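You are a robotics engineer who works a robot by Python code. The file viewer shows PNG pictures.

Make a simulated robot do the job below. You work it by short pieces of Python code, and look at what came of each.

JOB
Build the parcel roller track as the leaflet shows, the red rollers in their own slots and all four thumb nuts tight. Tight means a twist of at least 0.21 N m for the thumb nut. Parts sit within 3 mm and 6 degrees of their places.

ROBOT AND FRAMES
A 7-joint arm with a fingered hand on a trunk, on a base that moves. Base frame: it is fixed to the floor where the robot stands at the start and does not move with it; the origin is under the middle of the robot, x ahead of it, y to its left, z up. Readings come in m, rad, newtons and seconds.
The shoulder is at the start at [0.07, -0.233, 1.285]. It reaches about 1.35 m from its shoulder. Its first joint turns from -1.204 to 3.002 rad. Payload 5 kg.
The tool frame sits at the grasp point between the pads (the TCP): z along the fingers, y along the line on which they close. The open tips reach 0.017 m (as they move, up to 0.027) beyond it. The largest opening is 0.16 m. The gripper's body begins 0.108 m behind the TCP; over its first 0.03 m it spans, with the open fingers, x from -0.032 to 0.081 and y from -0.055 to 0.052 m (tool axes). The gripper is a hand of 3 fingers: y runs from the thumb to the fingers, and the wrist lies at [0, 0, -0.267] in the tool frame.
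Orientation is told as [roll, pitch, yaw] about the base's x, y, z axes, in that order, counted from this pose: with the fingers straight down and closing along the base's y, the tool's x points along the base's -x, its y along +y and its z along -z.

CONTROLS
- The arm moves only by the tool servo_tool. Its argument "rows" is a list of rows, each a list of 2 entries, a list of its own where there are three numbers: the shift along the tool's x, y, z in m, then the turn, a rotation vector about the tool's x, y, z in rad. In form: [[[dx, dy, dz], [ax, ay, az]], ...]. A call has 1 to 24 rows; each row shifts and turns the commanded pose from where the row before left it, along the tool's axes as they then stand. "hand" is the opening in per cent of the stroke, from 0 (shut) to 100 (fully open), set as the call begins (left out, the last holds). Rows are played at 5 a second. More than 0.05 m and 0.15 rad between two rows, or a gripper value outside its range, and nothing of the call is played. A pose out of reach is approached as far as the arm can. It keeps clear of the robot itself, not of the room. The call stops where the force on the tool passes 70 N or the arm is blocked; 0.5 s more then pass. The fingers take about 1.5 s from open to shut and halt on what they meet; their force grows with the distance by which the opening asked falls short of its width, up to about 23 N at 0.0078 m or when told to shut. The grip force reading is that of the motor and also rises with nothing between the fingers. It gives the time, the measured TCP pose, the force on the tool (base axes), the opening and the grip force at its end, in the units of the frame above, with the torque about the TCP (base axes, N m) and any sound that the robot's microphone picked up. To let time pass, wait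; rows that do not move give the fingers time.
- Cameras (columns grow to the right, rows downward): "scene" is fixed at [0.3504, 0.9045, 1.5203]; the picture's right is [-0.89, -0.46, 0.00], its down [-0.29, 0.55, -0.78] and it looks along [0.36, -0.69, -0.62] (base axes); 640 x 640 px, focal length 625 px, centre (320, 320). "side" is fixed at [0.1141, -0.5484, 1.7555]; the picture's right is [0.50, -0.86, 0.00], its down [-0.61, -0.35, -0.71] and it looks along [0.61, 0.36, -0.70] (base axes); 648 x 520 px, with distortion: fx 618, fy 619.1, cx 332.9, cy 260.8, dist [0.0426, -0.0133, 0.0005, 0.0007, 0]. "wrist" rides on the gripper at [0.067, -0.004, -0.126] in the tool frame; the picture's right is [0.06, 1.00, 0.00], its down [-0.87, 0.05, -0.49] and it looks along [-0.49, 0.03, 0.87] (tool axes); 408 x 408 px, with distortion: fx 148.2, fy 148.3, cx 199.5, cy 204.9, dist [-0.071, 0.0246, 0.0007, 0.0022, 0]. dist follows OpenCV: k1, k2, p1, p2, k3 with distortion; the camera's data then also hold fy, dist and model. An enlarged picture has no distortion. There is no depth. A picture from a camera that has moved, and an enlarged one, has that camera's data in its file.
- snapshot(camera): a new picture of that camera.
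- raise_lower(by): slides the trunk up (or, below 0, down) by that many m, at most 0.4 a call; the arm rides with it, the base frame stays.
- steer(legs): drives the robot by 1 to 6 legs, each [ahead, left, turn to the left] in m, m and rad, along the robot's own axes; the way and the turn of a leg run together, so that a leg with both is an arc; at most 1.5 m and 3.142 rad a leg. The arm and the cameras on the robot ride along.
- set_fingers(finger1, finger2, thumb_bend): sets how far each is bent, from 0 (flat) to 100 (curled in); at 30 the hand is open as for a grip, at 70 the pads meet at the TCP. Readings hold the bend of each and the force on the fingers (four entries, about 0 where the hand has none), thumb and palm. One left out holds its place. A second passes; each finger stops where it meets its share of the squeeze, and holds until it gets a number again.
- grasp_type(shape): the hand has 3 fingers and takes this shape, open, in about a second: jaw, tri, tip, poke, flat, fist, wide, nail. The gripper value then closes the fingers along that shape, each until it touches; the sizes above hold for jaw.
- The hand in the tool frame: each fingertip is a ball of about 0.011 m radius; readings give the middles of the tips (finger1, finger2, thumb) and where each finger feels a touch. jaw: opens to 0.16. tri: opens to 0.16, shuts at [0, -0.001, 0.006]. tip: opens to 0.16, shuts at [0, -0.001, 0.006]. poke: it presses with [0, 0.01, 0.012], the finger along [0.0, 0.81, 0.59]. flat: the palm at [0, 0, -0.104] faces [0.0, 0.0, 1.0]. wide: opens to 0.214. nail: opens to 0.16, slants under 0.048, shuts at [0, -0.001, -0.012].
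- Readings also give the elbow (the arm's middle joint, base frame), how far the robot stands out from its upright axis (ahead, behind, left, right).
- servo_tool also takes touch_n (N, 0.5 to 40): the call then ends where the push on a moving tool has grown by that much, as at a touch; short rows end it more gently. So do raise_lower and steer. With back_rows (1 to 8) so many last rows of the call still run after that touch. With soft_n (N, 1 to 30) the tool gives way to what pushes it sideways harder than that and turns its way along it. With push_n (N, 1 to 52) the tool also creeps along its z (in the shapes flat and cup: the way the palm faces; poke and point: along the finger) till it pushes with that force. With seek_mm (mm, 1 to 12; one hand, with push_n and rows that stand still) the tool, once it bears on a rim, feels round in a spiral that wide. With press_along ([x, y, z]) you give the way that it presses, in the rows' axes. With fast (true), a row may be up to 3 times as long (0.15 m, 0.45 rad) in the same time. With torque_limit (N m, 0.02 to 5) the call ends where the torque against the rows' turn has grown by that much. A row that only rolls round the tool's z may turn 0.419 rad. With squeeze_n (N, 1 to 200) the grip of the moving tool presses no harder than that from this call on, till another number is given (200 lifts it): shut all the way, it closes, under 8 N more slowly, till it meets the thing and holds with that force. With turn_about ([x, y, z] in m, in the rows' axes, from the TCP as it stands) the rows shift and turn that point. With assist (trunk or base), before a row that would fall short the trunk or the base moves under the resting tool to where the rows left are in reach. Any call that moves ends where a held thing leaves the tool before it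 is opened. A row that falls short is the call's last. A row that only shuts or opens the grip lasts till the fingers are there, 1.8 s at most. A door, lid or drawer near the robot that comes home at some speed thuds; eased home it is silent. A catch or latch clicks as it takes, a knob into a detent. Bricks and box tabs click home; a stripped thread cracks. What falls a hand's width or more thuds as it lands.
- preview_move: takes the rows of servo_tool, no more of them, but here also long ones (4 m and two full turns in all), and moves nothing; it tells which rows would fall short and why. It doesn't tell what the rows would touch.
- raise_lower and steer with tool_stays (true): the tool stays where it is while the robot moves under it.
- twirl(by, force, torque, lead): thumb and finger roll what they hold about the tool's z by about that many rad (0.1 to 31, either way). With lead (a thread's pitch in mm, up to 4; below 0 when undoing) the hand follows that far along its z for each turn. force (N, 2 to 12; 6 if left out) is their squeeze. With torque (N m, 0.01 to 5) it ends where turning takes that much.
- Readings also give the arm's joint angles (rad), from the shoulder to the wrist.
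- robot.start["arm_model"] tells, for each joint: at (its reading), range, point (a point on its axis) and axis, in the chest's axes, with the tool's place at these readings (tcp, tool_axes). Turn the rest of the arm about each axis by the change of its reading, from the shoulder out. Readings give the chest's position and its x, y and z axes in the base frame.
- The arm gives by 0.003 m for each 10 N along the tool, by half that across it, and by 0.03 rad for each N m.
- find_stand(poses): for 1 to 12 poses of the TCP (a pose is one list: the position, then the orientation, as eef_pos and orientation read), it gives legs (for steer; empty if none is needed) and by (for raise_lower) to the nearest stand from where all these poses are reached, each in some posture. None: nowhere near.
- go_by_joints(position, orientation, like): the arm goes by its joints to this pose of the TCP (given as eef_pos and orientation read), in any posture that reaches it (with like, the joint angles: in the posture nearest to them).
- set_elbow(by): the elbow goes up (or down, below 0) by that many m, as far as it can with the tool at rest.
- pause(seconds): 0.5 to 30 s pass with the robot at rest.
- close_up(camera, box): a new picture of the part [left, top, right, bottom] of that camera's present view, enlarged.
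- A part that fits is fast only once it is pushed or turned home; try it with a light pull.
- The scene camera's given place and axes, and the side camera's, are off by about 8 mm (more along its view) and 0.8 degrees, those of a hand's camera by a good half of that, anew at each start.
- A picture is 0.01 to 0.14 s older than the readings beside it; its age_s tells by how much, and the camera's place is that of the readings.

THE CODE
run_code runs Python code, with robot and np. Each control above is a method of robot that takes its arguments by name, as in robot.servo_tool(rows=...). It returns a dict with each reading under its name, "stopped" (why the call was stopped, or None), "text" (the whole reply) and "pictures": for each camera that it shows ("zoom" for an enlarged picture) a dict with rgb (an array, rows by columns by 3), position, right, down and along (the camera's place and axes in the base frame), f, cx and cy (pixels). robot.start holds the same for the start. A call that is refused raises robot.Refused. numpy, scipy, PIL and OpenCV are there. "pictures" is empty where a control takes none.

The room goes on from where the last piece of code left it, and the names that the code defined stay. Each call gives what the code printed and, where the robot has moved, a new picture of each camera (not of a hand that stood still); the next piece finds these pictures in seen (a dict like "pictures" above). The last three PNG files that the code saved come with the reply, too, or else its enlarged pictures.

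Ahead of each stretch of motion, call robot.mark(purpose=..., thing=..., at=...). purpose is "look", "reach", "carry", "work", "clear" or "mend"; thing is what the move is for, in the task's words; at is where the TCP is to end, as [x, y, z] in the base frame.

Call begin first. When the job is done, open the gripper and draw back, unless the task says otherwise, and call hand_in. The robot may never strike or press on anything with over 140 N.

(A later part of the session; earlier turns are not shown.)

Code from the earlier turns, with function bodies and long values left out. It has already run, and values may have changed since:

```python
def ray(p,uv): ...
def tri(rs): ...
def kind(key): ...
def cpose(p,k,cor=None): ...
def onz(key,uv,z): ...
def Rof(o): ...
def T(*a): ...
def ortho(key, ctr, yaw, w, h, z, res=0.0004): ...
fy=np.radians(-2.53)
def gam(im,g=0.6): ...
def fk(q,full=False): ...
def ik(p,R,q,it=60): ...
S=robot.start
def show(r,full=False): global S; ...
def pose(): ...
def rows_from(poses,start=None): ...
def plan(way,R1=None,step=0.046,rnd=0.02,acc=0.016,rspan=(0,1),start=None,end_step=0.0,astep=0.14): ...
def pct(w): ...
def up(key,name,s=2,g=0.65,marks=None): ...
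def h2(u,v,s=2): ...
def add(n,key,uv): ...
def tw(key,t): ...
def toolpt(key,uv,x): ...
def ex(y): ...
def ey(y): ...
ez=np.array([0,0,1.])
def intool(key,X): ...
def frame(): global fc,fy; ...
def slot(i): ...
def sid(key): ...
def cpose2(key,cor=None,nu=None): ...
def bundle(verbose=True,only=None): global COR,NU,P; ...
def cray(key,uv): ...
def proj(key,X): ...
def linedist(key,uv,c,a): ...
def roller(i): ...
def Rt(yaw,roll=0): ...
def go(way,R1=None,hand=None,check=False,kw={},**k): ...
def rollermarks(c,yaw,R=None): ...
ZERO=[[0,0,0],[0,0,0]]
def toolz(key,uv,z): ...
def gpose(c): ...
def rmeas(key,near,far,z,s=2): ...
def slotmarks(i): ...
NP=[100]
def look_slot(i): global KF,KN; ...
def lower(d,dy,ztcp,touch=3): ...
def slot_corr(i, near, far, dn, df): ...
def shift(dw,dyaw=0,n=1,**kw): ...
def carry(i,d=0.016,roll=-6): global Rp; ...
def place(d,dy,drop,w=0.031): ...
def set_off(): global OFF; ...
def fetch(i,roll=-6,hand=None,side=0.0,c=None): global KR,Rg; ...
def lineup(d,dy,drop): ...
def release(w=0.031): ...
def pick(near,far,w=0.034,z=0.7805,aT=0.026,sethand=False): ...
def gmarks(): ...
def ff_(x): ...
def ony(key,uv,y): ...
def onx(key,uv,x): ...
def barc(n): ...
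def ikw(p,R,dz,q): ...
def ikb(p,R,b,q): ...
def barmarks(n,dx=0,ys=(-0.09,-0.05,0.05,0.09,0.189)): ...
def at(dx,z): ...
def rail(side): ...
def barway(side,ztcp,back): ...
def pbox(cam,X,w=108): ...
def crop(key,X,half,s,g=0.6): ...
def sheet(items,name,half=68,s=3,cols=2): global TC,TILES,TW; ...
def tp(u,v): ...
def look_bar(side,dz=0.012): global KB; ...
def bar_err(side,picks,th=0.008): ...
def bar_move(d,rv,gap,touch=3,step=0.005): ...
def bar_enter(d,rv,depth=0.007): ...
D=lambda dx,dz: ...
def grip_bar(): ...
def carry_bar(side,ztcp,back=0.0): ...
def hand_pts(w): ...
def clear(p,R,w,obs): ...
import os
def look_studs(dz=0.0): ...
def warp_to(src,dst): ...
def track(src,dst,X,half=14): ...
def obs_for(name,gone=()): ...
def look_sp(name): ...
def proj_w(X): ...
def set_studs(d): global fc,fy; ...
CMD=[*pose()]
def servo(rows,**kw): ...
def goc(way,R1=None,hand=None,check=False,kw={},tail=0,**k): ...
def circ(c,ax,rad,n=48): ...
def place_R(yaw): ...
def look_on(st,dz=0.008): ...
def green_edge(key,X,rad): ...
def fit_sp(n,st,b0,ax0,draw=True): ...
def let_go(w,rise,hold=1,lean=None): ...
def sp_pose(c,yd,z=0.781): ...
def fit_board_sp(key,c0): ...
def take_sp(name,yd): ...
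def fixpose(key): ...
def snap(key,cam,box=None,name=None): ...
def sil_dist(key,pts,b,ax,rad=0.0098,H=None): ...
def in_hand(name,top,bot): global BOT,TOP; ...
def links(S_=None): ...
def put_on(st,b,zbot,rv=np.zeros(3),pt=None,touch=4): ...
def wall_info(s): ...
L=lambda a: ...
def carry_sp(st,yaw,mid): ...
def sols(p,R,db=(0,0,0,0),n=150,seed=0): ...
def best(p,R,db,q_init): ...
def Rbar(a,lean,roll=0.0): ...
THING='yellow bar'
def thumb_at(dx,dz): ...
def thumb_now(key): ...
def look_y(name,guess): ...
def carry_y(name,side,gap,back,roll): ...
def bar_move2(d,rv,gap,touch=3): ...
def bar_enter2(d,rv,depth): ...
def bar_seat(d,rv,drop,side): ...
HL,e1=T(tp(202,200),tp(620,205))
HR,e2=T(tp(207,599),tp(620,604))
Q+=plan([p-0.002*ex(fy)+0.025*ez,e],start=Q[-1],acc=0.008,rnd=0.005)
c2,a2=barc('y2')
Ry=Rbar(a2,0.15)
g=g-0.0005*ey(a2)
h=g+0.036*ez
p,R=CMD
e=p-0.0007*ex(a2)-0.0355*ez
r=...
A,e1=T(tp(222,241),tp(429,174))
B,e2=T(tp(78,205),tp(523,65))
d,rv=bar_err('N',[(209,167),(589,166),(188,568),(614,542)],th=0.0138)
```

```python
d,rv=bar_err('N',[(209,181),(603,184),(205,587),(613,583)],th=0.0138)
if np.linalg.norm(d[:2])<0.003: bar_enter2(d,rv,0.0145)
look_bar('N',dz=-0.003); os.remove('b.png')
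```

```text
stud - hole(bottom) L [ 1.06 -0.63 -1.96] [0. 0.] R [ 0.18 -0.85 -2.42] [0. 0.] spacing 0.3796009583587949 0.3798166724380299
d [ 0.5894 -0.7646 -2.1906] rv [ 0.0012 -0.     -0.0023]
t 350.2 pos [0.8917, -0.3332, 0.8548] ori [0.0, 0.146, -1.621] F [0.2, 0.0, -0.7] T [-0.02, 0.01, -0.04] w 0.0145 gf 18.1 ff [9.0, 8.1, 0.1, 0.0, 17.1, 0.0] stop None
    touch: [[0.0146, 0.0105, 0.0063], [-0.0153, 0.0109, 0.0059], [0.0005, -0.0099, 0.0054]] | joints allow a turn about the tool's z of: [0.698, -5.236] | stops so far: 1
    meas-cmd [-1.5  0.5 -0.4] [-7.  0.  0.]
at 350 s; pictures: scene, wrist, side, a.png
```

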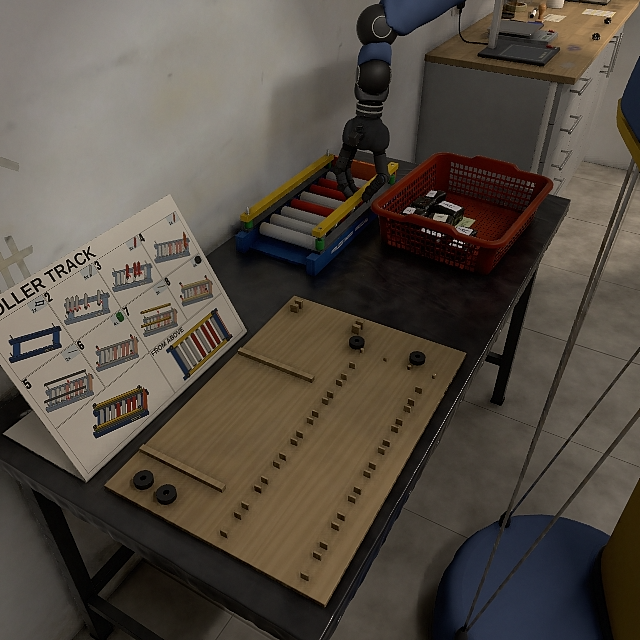

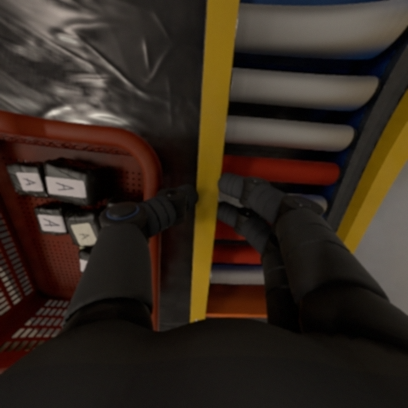

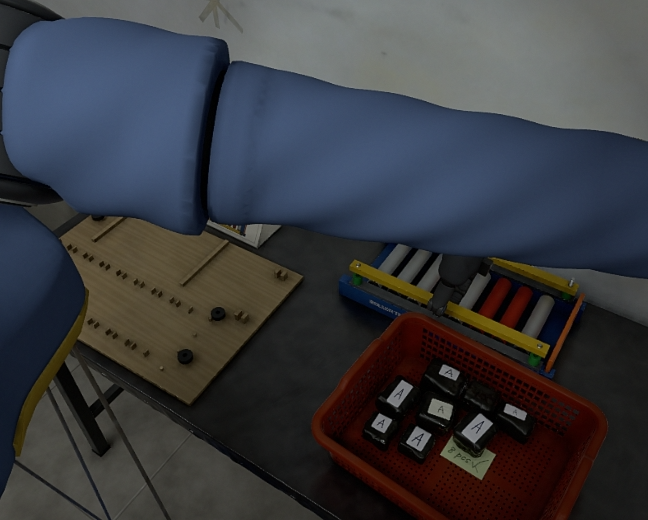

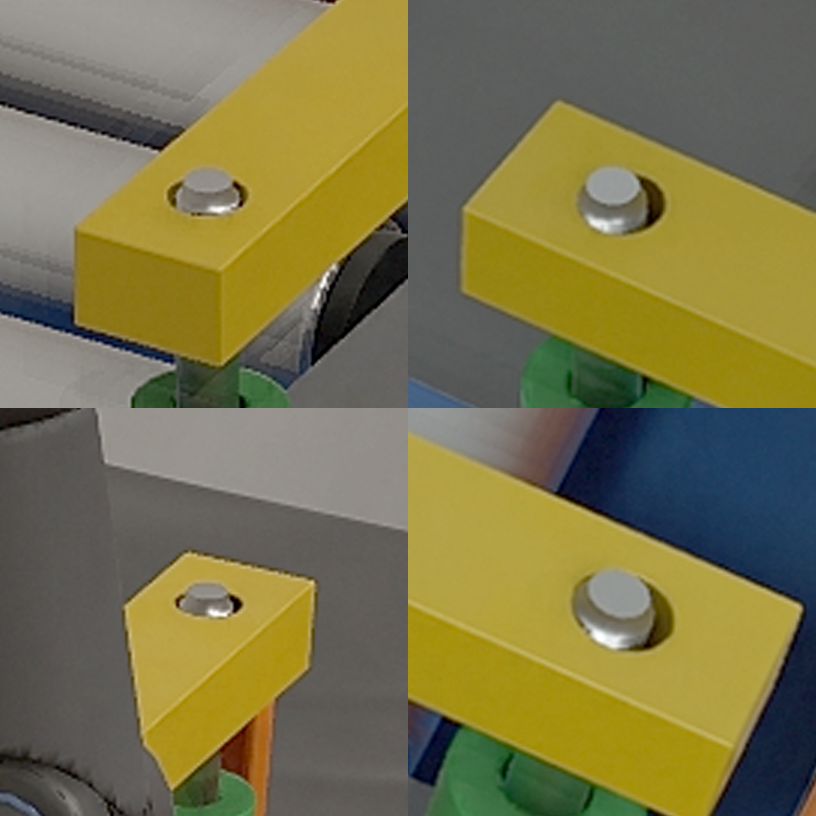

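```python
d,rv=bar_err('N',[(208,197),(622,204),(209,604),(623,615)],th=0.0138)
bar_seat(d*[1,1.15,1],rv*[0.7,0.7,0.7],0.004,'N')
look_bar('N',dz=-0.014); os.remove('b.png')
```

```text
stud - hole(bottom) L [-0.16  1.18 16.39] [0.1 0.1] R [ 0.31  1.1  16.  ] [0.1 0.1] spacing 0.37973376259470804 0.3798166724380299
d [ 0.1156  1.1345 16.197 ] rv [ 0.001  -0.      0.0013]
to go 0.011002994743904097
t 352.0 pos [0.8915, -0.3312, 0.8426] ori [0.0, 0.146, -1.621] F [0.3, 0.5, -1.1] T [0.0, -0.03, -0.04] w 0.0145 gf 18.1 ff [8.9, 8.1, 0.1, 0.1, 17.1, 0.1] stop None
    touch: [[0.0148, 0.0111, 0.0058], [-0.0146, 0.0102, 0.0068], [0.0008, -0.0104, 0.0044]] | joints allow a turn about the tool's z of: [0.698, -5.236] | stops so far: 1
    meas-cmd [-1.8  1.2 -1.6] [-8.  0. -1.]
at 352 s; pictures: scene, wrist, side, a.png
```

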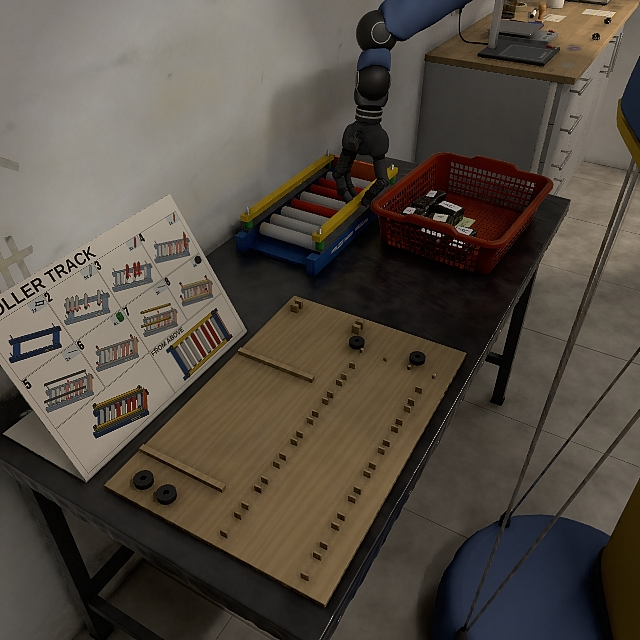

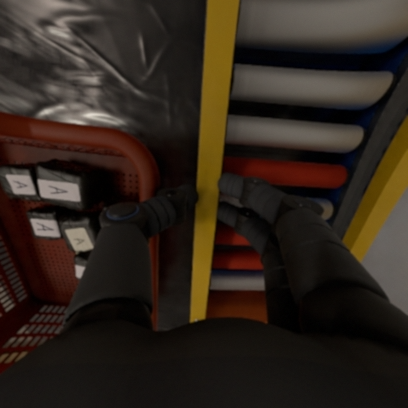

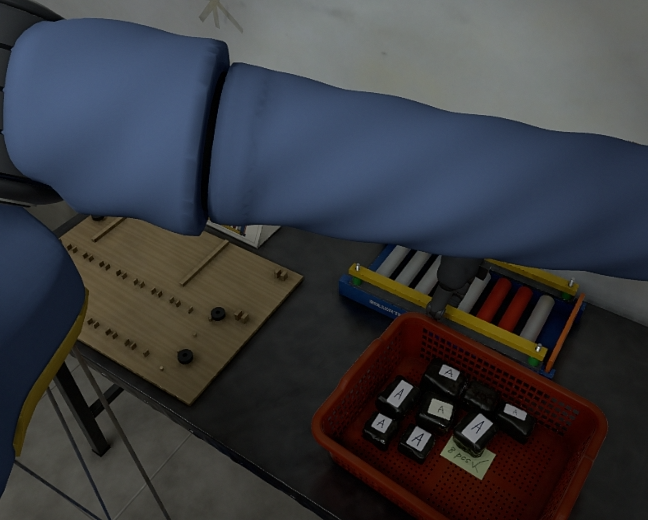

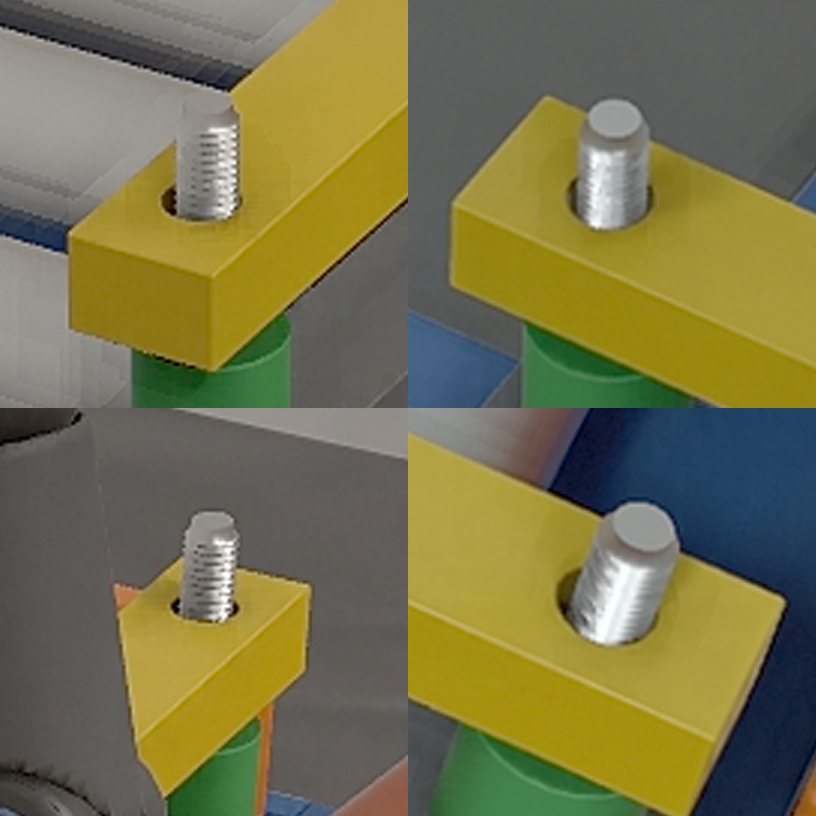

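```python
p,R=CMD; e=p+0.048*ez+0.002*ex(fy)
robot.mark(purpose='clear',thing=THING,at=e.tolist())
Q=[(p+0.0005*ex(fy),R),(p+0.001*ex(fy)+0.001*ez,R)]; Q+=plan([e],start=Q[-1],acc=0.008)
servo(rows_from(Q,tuple(CMD)),hand=pct(0.025))
look_bar('N',dz=-0.017); os.remove('b.png')
X=P['n4']-0.007*ez; snap('sc_n','scene',pbox('sc0',X,50)); snap('sd_n','side',pbox('sd0',X,50)); up('sc_n','b.png',1,g=0.45); up('sd_n','c.png',1,g=0.45)
```

```text
t 354.2 pos [0.8923, -0.33, 0.8919] ori [0.0, 0.155, -1.619] F [-0.1, 0.4, 0.1] T [0.02, 0.01, 0.0] w 0.025 gf 0.1 ff [0.0, 0.0, 0.1, 0.0, 0.1, 0.0] stop None
    joints allow a turn about the tool's z of: [0.698, -5.236] | stops so far: 1
    meas-cmd [-3.   2.4 -0.3] [ 1. -0.  1.]
at 354 s; pictures: scene, wrist, side, a.png, b.png, c.png
```

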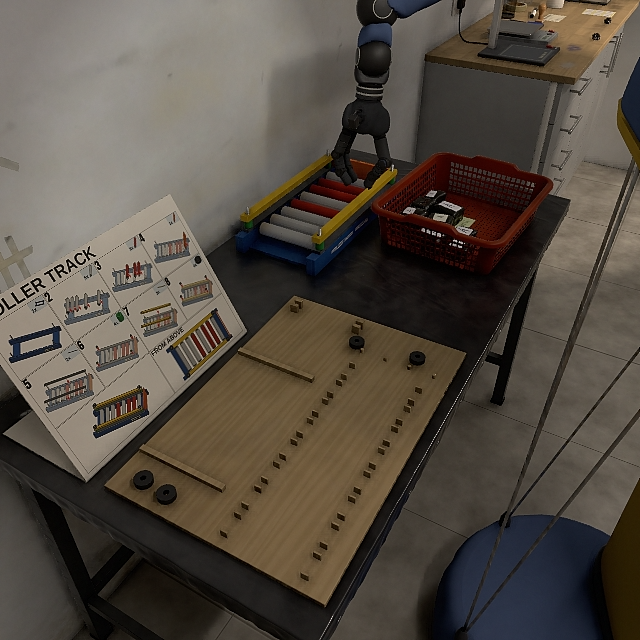

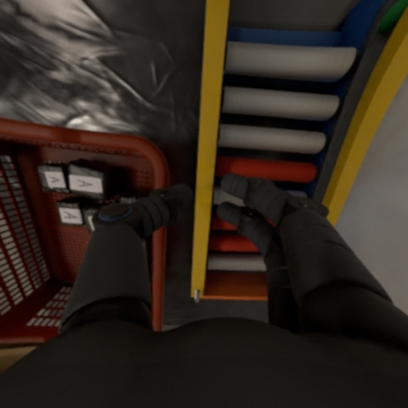

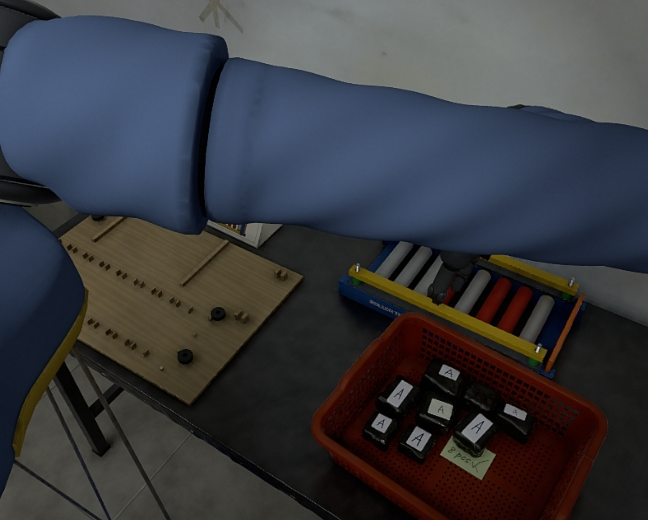

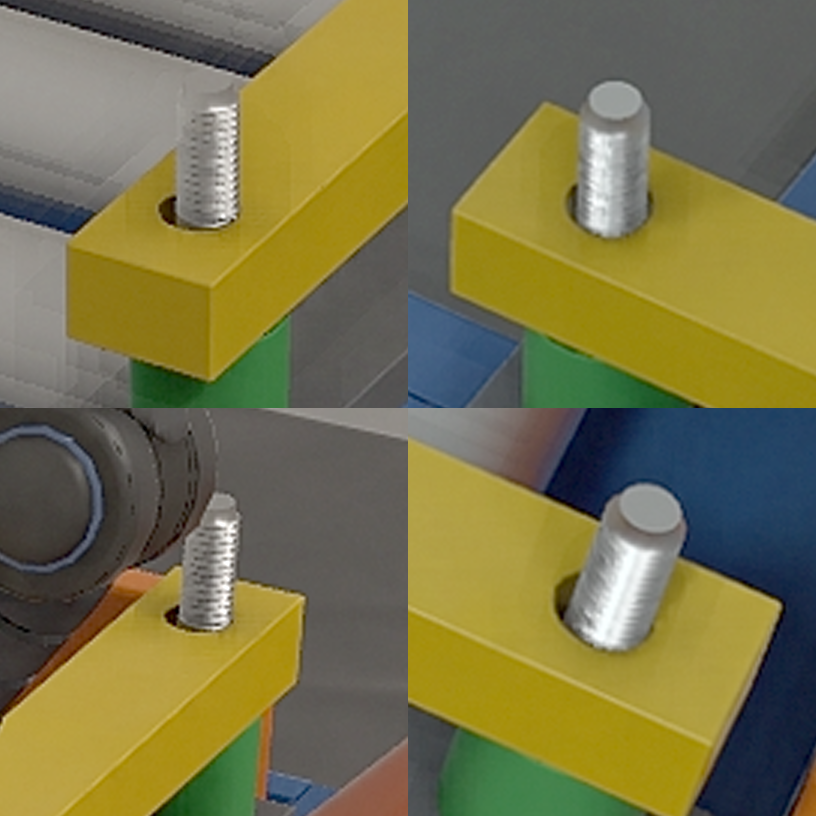

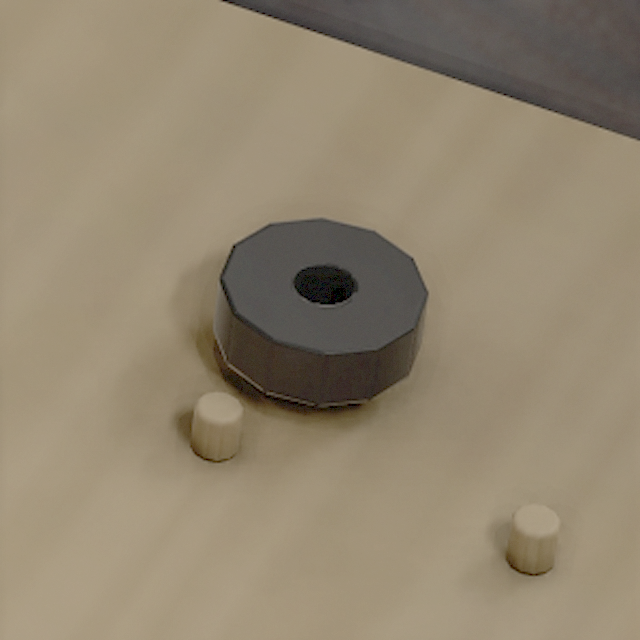

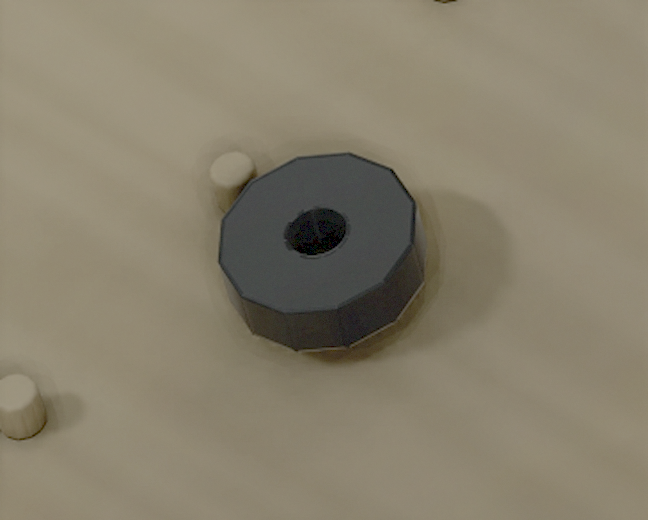

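```python
HL,e1=T(tp(200,211),tp(611,208)); HR,e2=T(tp(198,617),tp(605,611)); print('bar top',HL,HR)
c,e=T(('sc_n',(325,285)),('sd_n',(316,232))); print('nut top',c,e)
V=[onz('sc_n',u_,c[2]) for u_ in((220,280),(233,245),(272,223),(323,218),(374,231),(412,259),(428,293),(416,326),(378,350),(323,354),(269,339),(232,312))]
print([round(1000*np.linalg.norm(v-c),1) for v in V],[round(np.degrees(np.arctan2(*(v-c)[[1,0]]))%30,1) for v in V])
for z in(0.008,0.010,0.012): print(z,proj('sc_n',V[9]-z*ez),proj('sc_n',V[8]-z*ez))
print('hole',np.linalg.norm(onz('sc_n',(293,285),c[2])-onz('sc_n',(357,285),c[2])))
snap('sc_l','scene',[160,250,220,310]); up('sc_l','a.png',2)
snap('sc_l2','scene',[80,375,160,455]); up('sc_l2','b.png',2)
```

```text
bar top [ 0.9001 -0.1411  0.8379] [ 0.8859 -0.5202  0.8381]
nut top [0.5855 0.0677 0.7756] [0.1 0.1]
[np.float64(15.0), np.float64(14.9), np.float64(14.8), np.float64(14.7), np.float64(14.6), np.float64(14.5), np.float64(14.7), np.float64(14.9), np.float64(15.2), np.float64(15.0), np.float64(15.0), np.float64(15.2)] [np.float64(23.9), np.float64(22.4), np.float64(21.5), np.float64(21.5), np.float64(21.5), np.float64(20.6), np.float64(20.9), np.float64(21.1), np.float64(20.4), np.float64(19.7), np.float64(18.9), np.float64(20.6)]
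0.008 [317.4027 395.7336] [372.169  391.7249]
0.01 [316.011  406.1108] [370.719  402.0999]
0.012 [314.6222 416.4656] [369.2723 412.4526]
hole 0.009210633418276448
at 354 s; pictures: a.png, b.png
```

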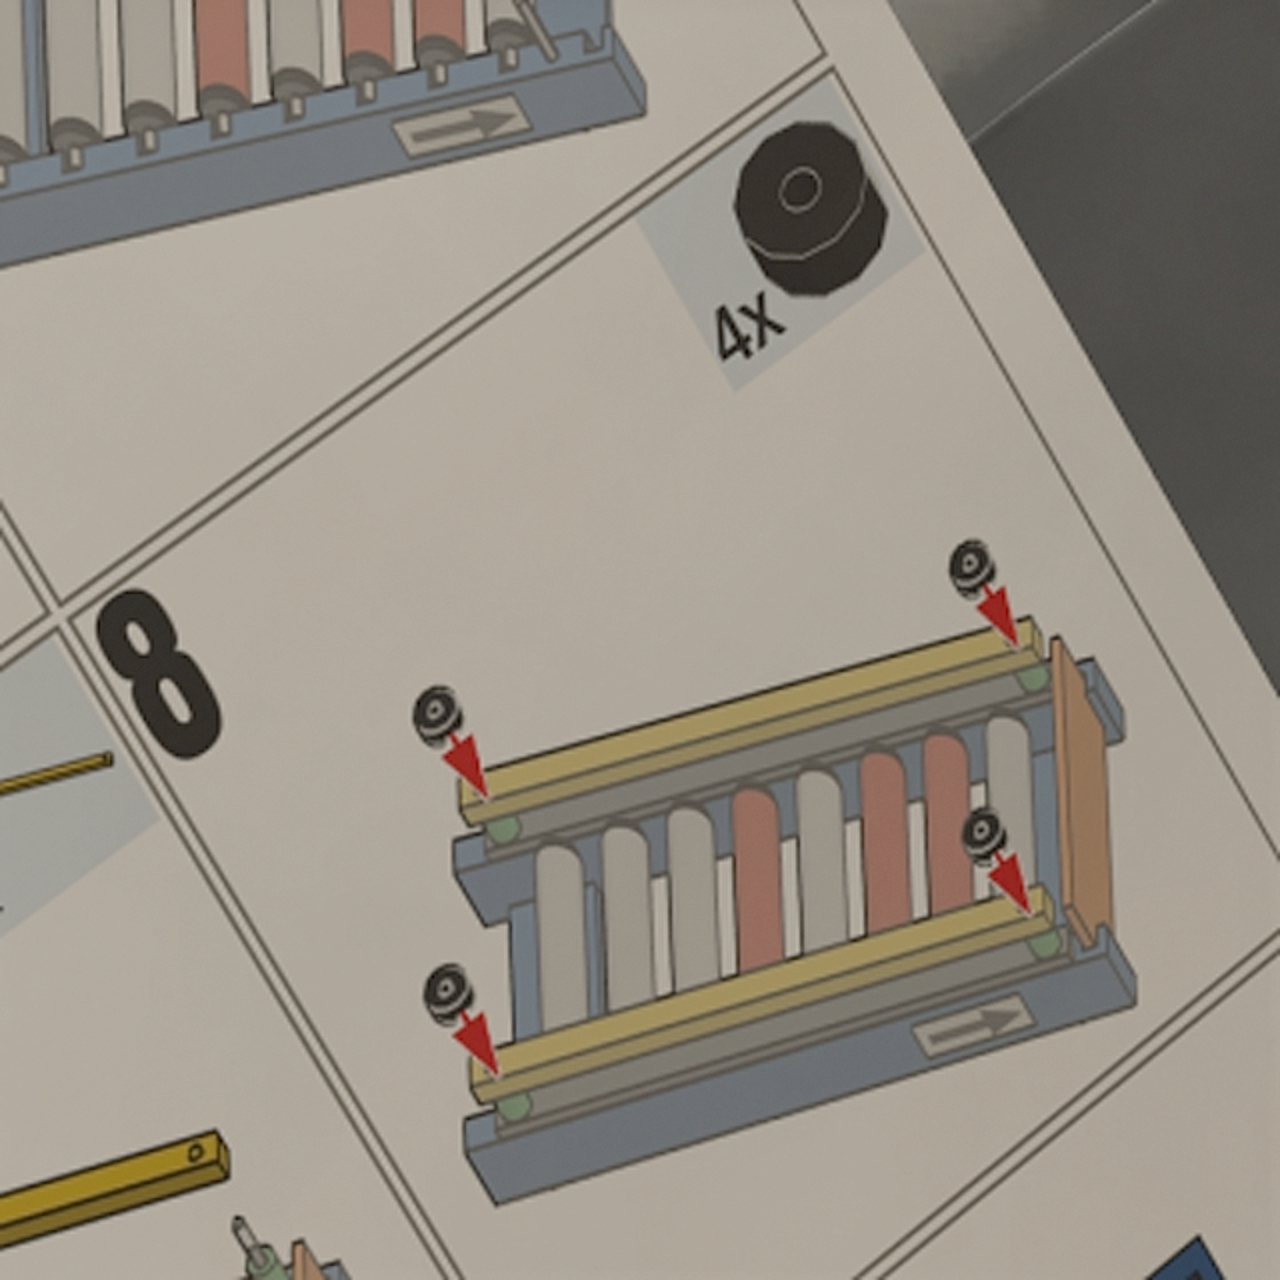

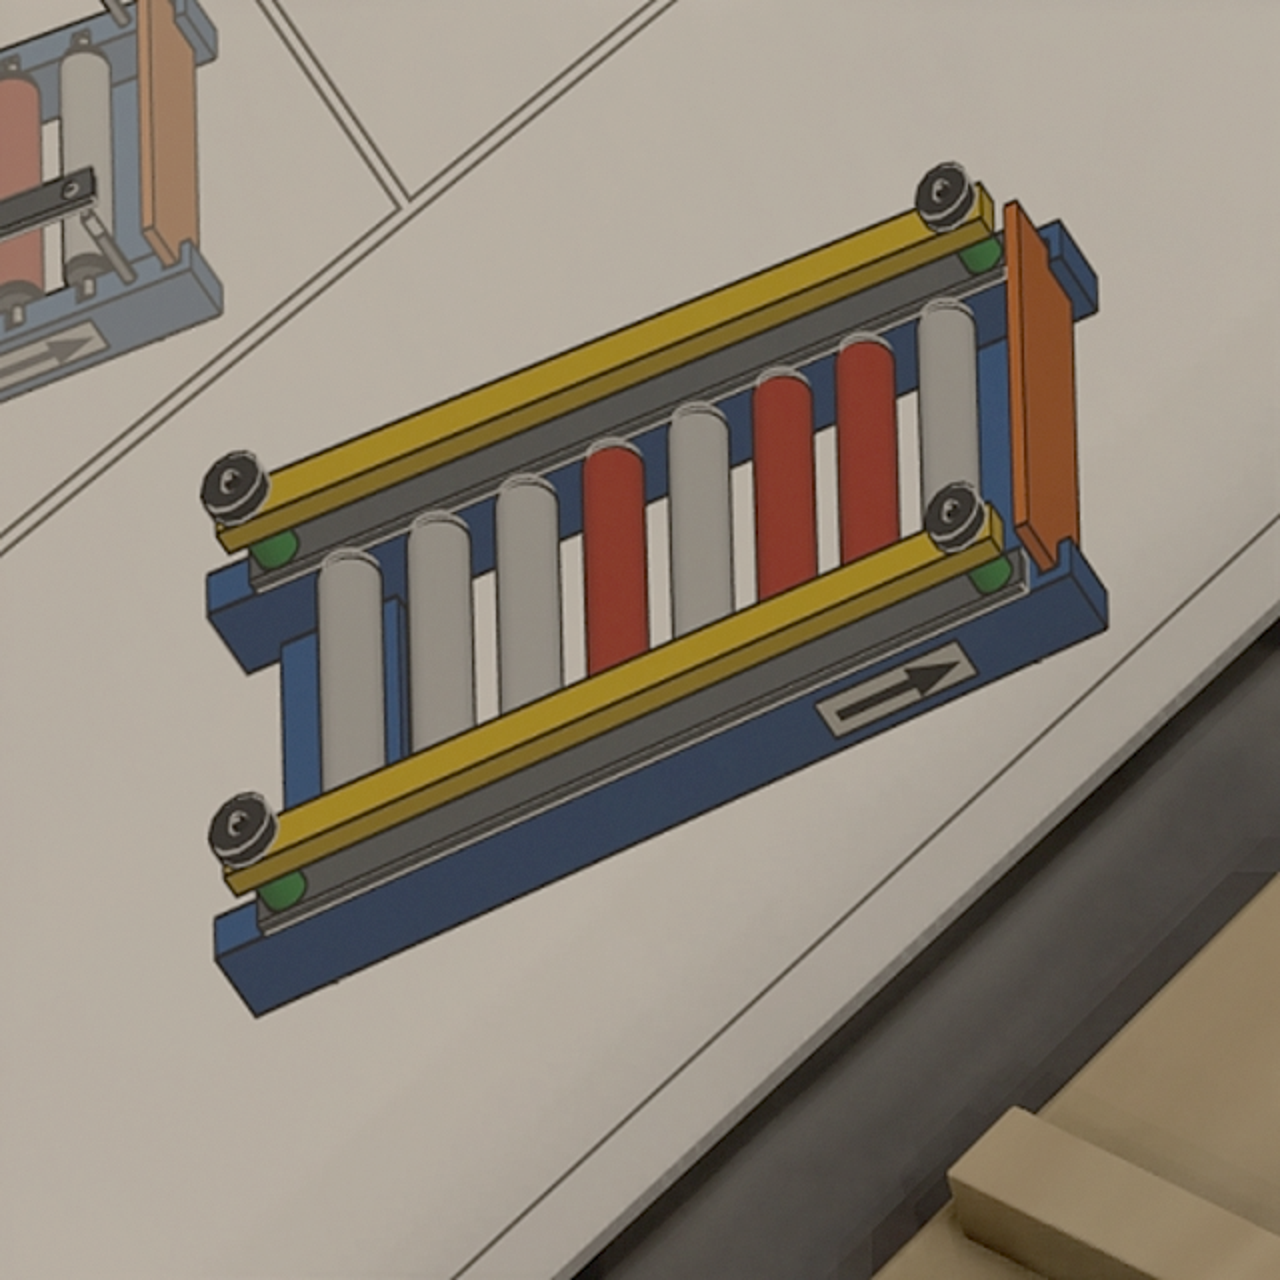

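```python
THING='thumb nut'
P['n4']=c; CMD[0]=CMD[0]+np.array([-0.0015,0.001,0])
h=P['n4']+0.058*ez
robot.mark(purpose='reach',thing=THING,at=(P['n4']+0.003*ez).tolist())
goc([[0.86,-0.25,0.915],[0.66,-0.02,0.90],h+0.015*ez,h],Rt(np.radians(-60)),check=True,step=0.049,acc=0.011,rnd=0.02)
r=show(robot.grasp_type(shape='tip'),True)
snap('w_t','wrist'); up('w_t','b.png',2)
snap('sc_t','scene',pbox('sc0',h+0.03*ez,200)); up('sc_t','a.png',1)
```

```text
t 357.6 pos [0.5865, 0.0666, 0.8324] ori [-0.004, -0.001, -1.049] F [-1.2, 0.0, -0.3] T [0.02, -0.01, 0.0] w 0.025 gf 0.1 ff [0.0, 0.0, 0.0, 0.1, 0.0, 0.0] stop None
    joints allow a turn about the tool's z of: [0.0, -5.934] | stops so far: 1
    meas-cmd [ 1.  -1.1 -1.2] [-3.  3. -2.]
t 358.5 pos [0.5866, 0.0666, 0.8326] ori [-0.002, 0.001, -1.049] F [-0.2, 0.3, -0.4] T [0.04, 0.01, -0.02] w 0.1594 gf 0.0 ff [0.0, 0.0, 0.0, 0.0, 0.0, 0.0] stop None
clock: 358.5
eef_pos: [0.5866, 0.0666, 0.8326]
orientation: [-0.002, 0.001, -1.049]
ft_force: [-0.2, 0.3, -0.4]
wrist_torque: [0.04, 0.01, -0.02]
width: 0.1594
gripper_force: 0.0
shape: tip
bend: [31.0, 31.0, 32.0]
finger forces: [0.0, 0.0, 0.0, 0.0, 0.0, 0.0]
fingertips: [[0.0145, 0.0883, 0.0069], [-0.0148, 0.0891, 0.007], [-0.0008, -0.0894, 0.0065]]
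joint angles: [1.112, 0.586, -1.955, 2.182, -1.251, -0.677, 2.915]
elbow: [0.8071, -0.2806, 1.3045]
trunk travel left (down, up): [-0.922, 0.018]
robot x, y, heading: [0.1726, 0.0601, 0.301]
stands out: [0.598, 0.28, 0.28, 0.61]
chest position: [0.1825, 0.0567, 1.5337]
chest axes: [[0.9541, 0.2996, -0.0037], [-0.2996, 0.9541, 0.0034], [0.0046, -0.0022, 1.0]]
stops so far: 1
at 359 s; pictures: scene, wrist, side, b.png, a.png
```

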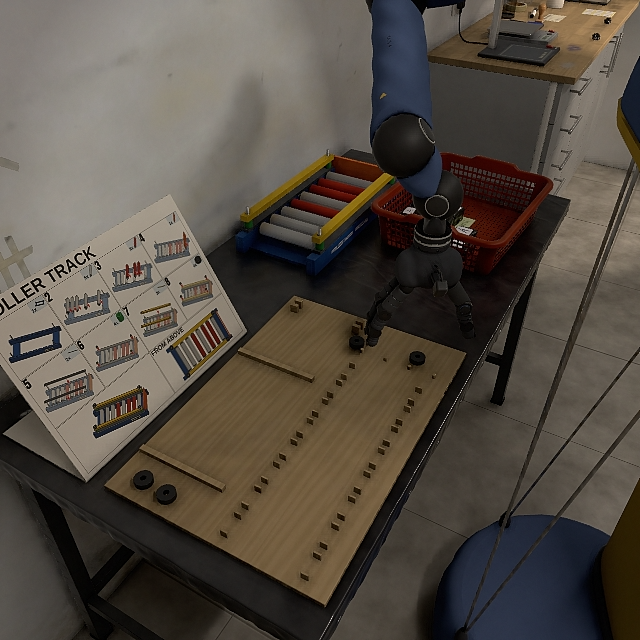

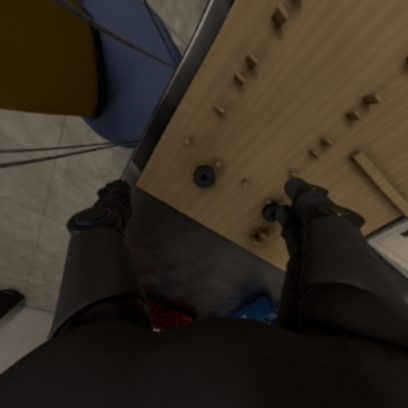

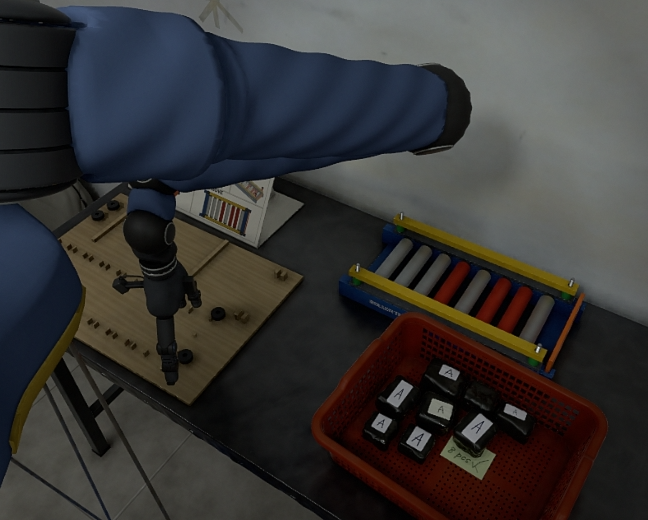

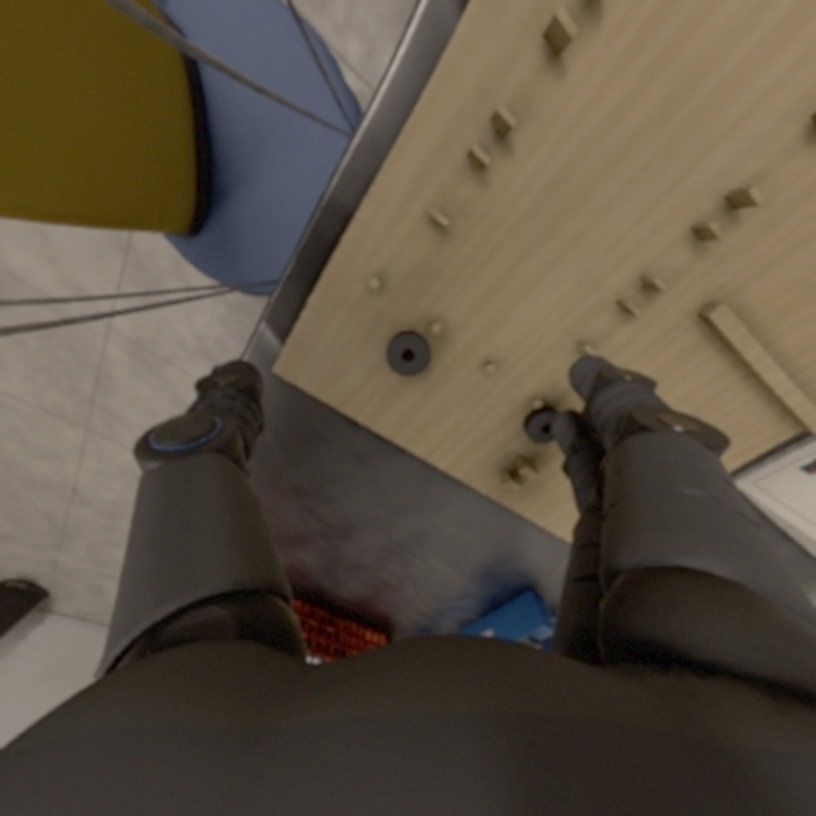

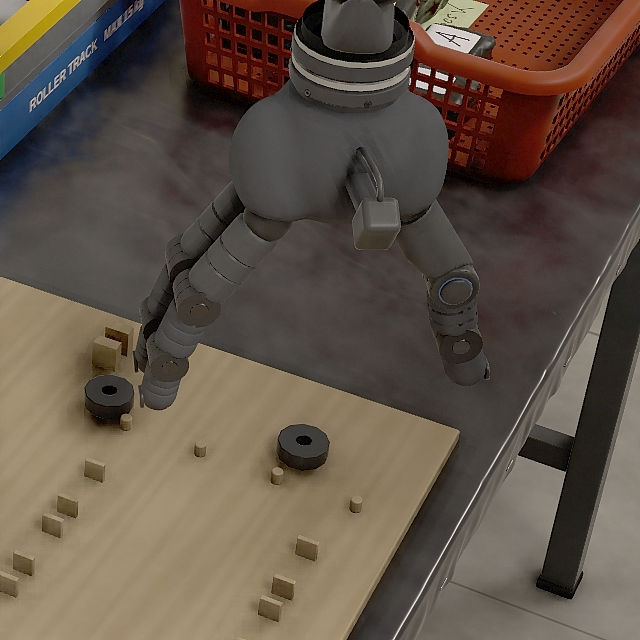

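```python
def nut_pose(c,yd,z=0.7785,roll=0.0):
    R=Rt(np.radians(yd),roll); p=c-0.0025*R[:,1]; p[2]=z; return p,R
g,Rn=nut_pose(P['n4'],-15); h=g+0.027*ez
goc([h],Rn,hand=pct(0.034),acc=0.003,step=0.008,rspan=(0,0.85))
print(S['fingertips'],S['bend'])
def look_nut(name):
    NP[0]+=1; k='w_p%d'%NP[0]; u_=proj_w(P[name])
    snap(k,'wrist',[u_[0]-50,u_[1]-45,u_[0]+50,u_[1]+55]); up(k,'b.png',2,g=0.55,marks=[P[name]]); print(np.round(intool(k,P[name])*1000,1)); return k
K=look_nut('n4')
snap('sd_t','side',pbox('sd0',h)); up('sd_t','a.png',2)
```

```text
t 360.8 pos [0.5856, 0.0657, 0.8052] ori [-0.002, 0.0, -0.264] F [0.2, -0.3, -0.7] T [0.03, -0.02, 0.02] w 0.0385 gf 1.1 ff [0.0, 0.0, 0.1, 0.0, 0.0, 0.1] stop None
    joints allow a turn about the tool's z of: [0.873, -5.236] | stops so far: 1
    meas-cmd [ 0.7  0.4 -0.3] [-2.  1. -2.]
[[0.0145, 0.0278, 0.0065], [-0.0149, 0.0288, 0.0055], [0.0009, -0.0339, 0.0055]] [61.0, 61.0, 59.0]
[ 1.5  2.4 30.1]
at 361 s; pictures: scene, wrist, side, b.png, a.png
```

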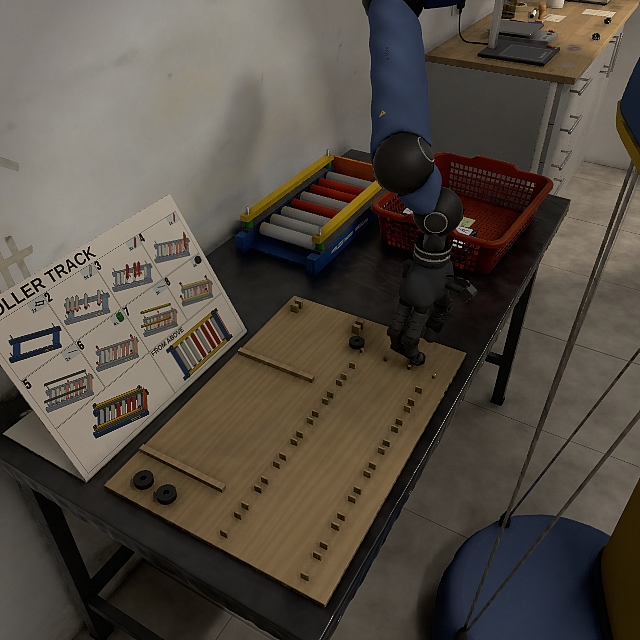

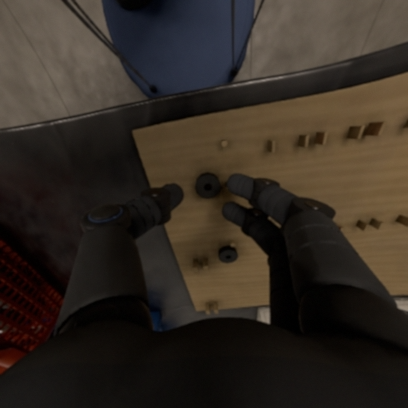

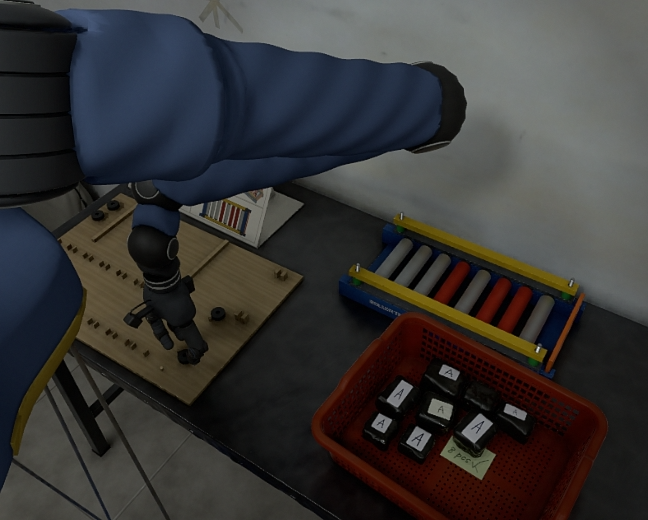

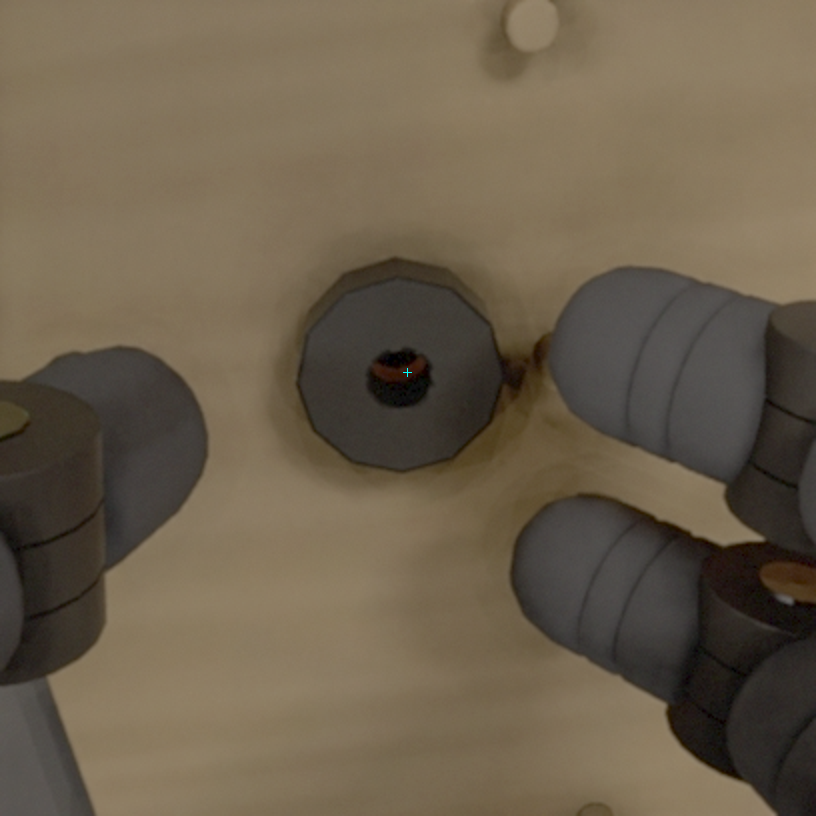

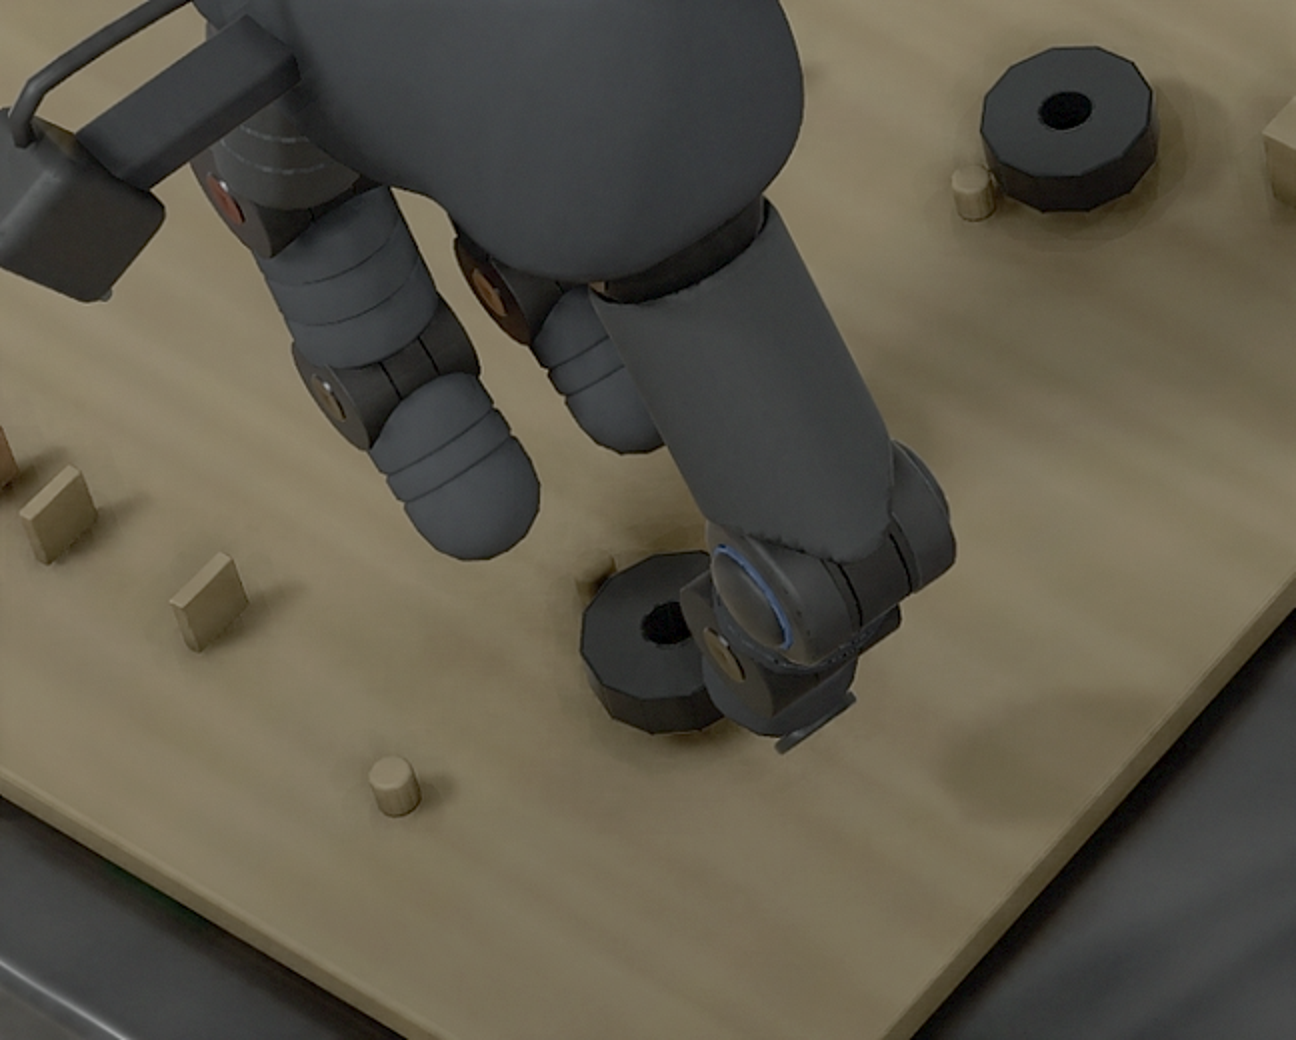

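```python
def down_nut(K,uv):
    c=onz(K,h2(*uv),0.7756); t=intool(K,c); print('nut in tool',np.round(t*1000,1))
    p,R=CMD; d=R@np.array([t[0],t[1]-0.0025,0]); d[2]=0; tot=t[2]-0.0015; Q=[]; z=0
    for s in [0.003,0.005,0.005,0.005,0.005,0.005,0.005]:
        if tot-z-s<0.006: break
        z+=s; Q.append((p+d*min(1,z/0.008)-z*ez,R))
    m=int(np.ceil((tot-z)/0.002))
    for i in range(1,m+1): Q.append((p+d-(z+(tot-z)*i/m)*ez,R))
    return servo(rows_from(Q,tuple(CMD)),touch_n=2)
def grip_nut(name):
    r=servo([ZERO,ZERO],hand=0,squeeze_n=7)
    if r['finger forces'][4]<3.5: r=servo([ZERO,ZERO])
    print(S['fingertips']); snap('w_g','wrist',[160,145,260,245]); up('w_g','b.png',2,g=0.55)
    snap('sc_g','scene',pbox('sc0',P[name],70)); up('sc_g','a.png',1,g=0.5); snap('sd_g','side',pbox('sd0',P[name],70)); up('sd_g','c.png',1,g=0.5)
    return r['finger forces'][4]>3.5
r=down_nut(K,(400,377))
if pose()[0][2]<0.782: print(grip_nut('n4'))
```

```text
nut in tool [ 0.8  1.5 30.1]
t 363.5 pos [0.5833, 0.0632, 0.7784] ori [-0.002, 0.0, -0.264] F [-0.4, -0.9, 1.1] T [-0.01, 0.0, 0.0] w 0.0333 gf 0.0 ff [0.1, 0.2, 0.1, 0.0, 0.6, 0.0] stop stopped in row 10: the force on the tool changed by as much as was asked; the commanded pose now lies on the row's line, as far along as the tool got
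    touch: [-, -, [-0.0003, -0.0326, 0.0193]] | joints allow a turn about the tool's z of: [1.047, -5.061] | stops so far: 1 | stopped in row 10: the force on the tool changed by as much as was asked; the commanded pose now lies on the row's line, as far along as the tool got
t 364.4 pos [0.5836, 0.0649, 0.7787] ori [-0.004, 0.0, -0.264] F [0.5, -1.2, 2.2] T [-0.09, 0.03, 0.01] w 0.0149 gf 6.2 ff [1.2, 1.4, 0.0, 0.0, 5.0, 0.1] stop None
    mean force: [-0.31, -0.46, 1.84] | touch: [[0.0091, 0.0138, 0.007], [-0.0095, 0.0135, 0.0069], [0.0002, -0.0174, 0.0121]] | joints allow a turn about the tool's z of: [1.047, -5.061] | stops so far: 1
    meas-cmd [0.3 1.7 0.3] [-2.  1. -0.]
[[0.015, 0.0194, 0.0073], [-0.0149, 0.0211, 0.0073], [-0.0001, -0.0219, 0.0066]]
True
at 364 s; pictures: scene, wrist, side, b.png, a.png, c.png
```

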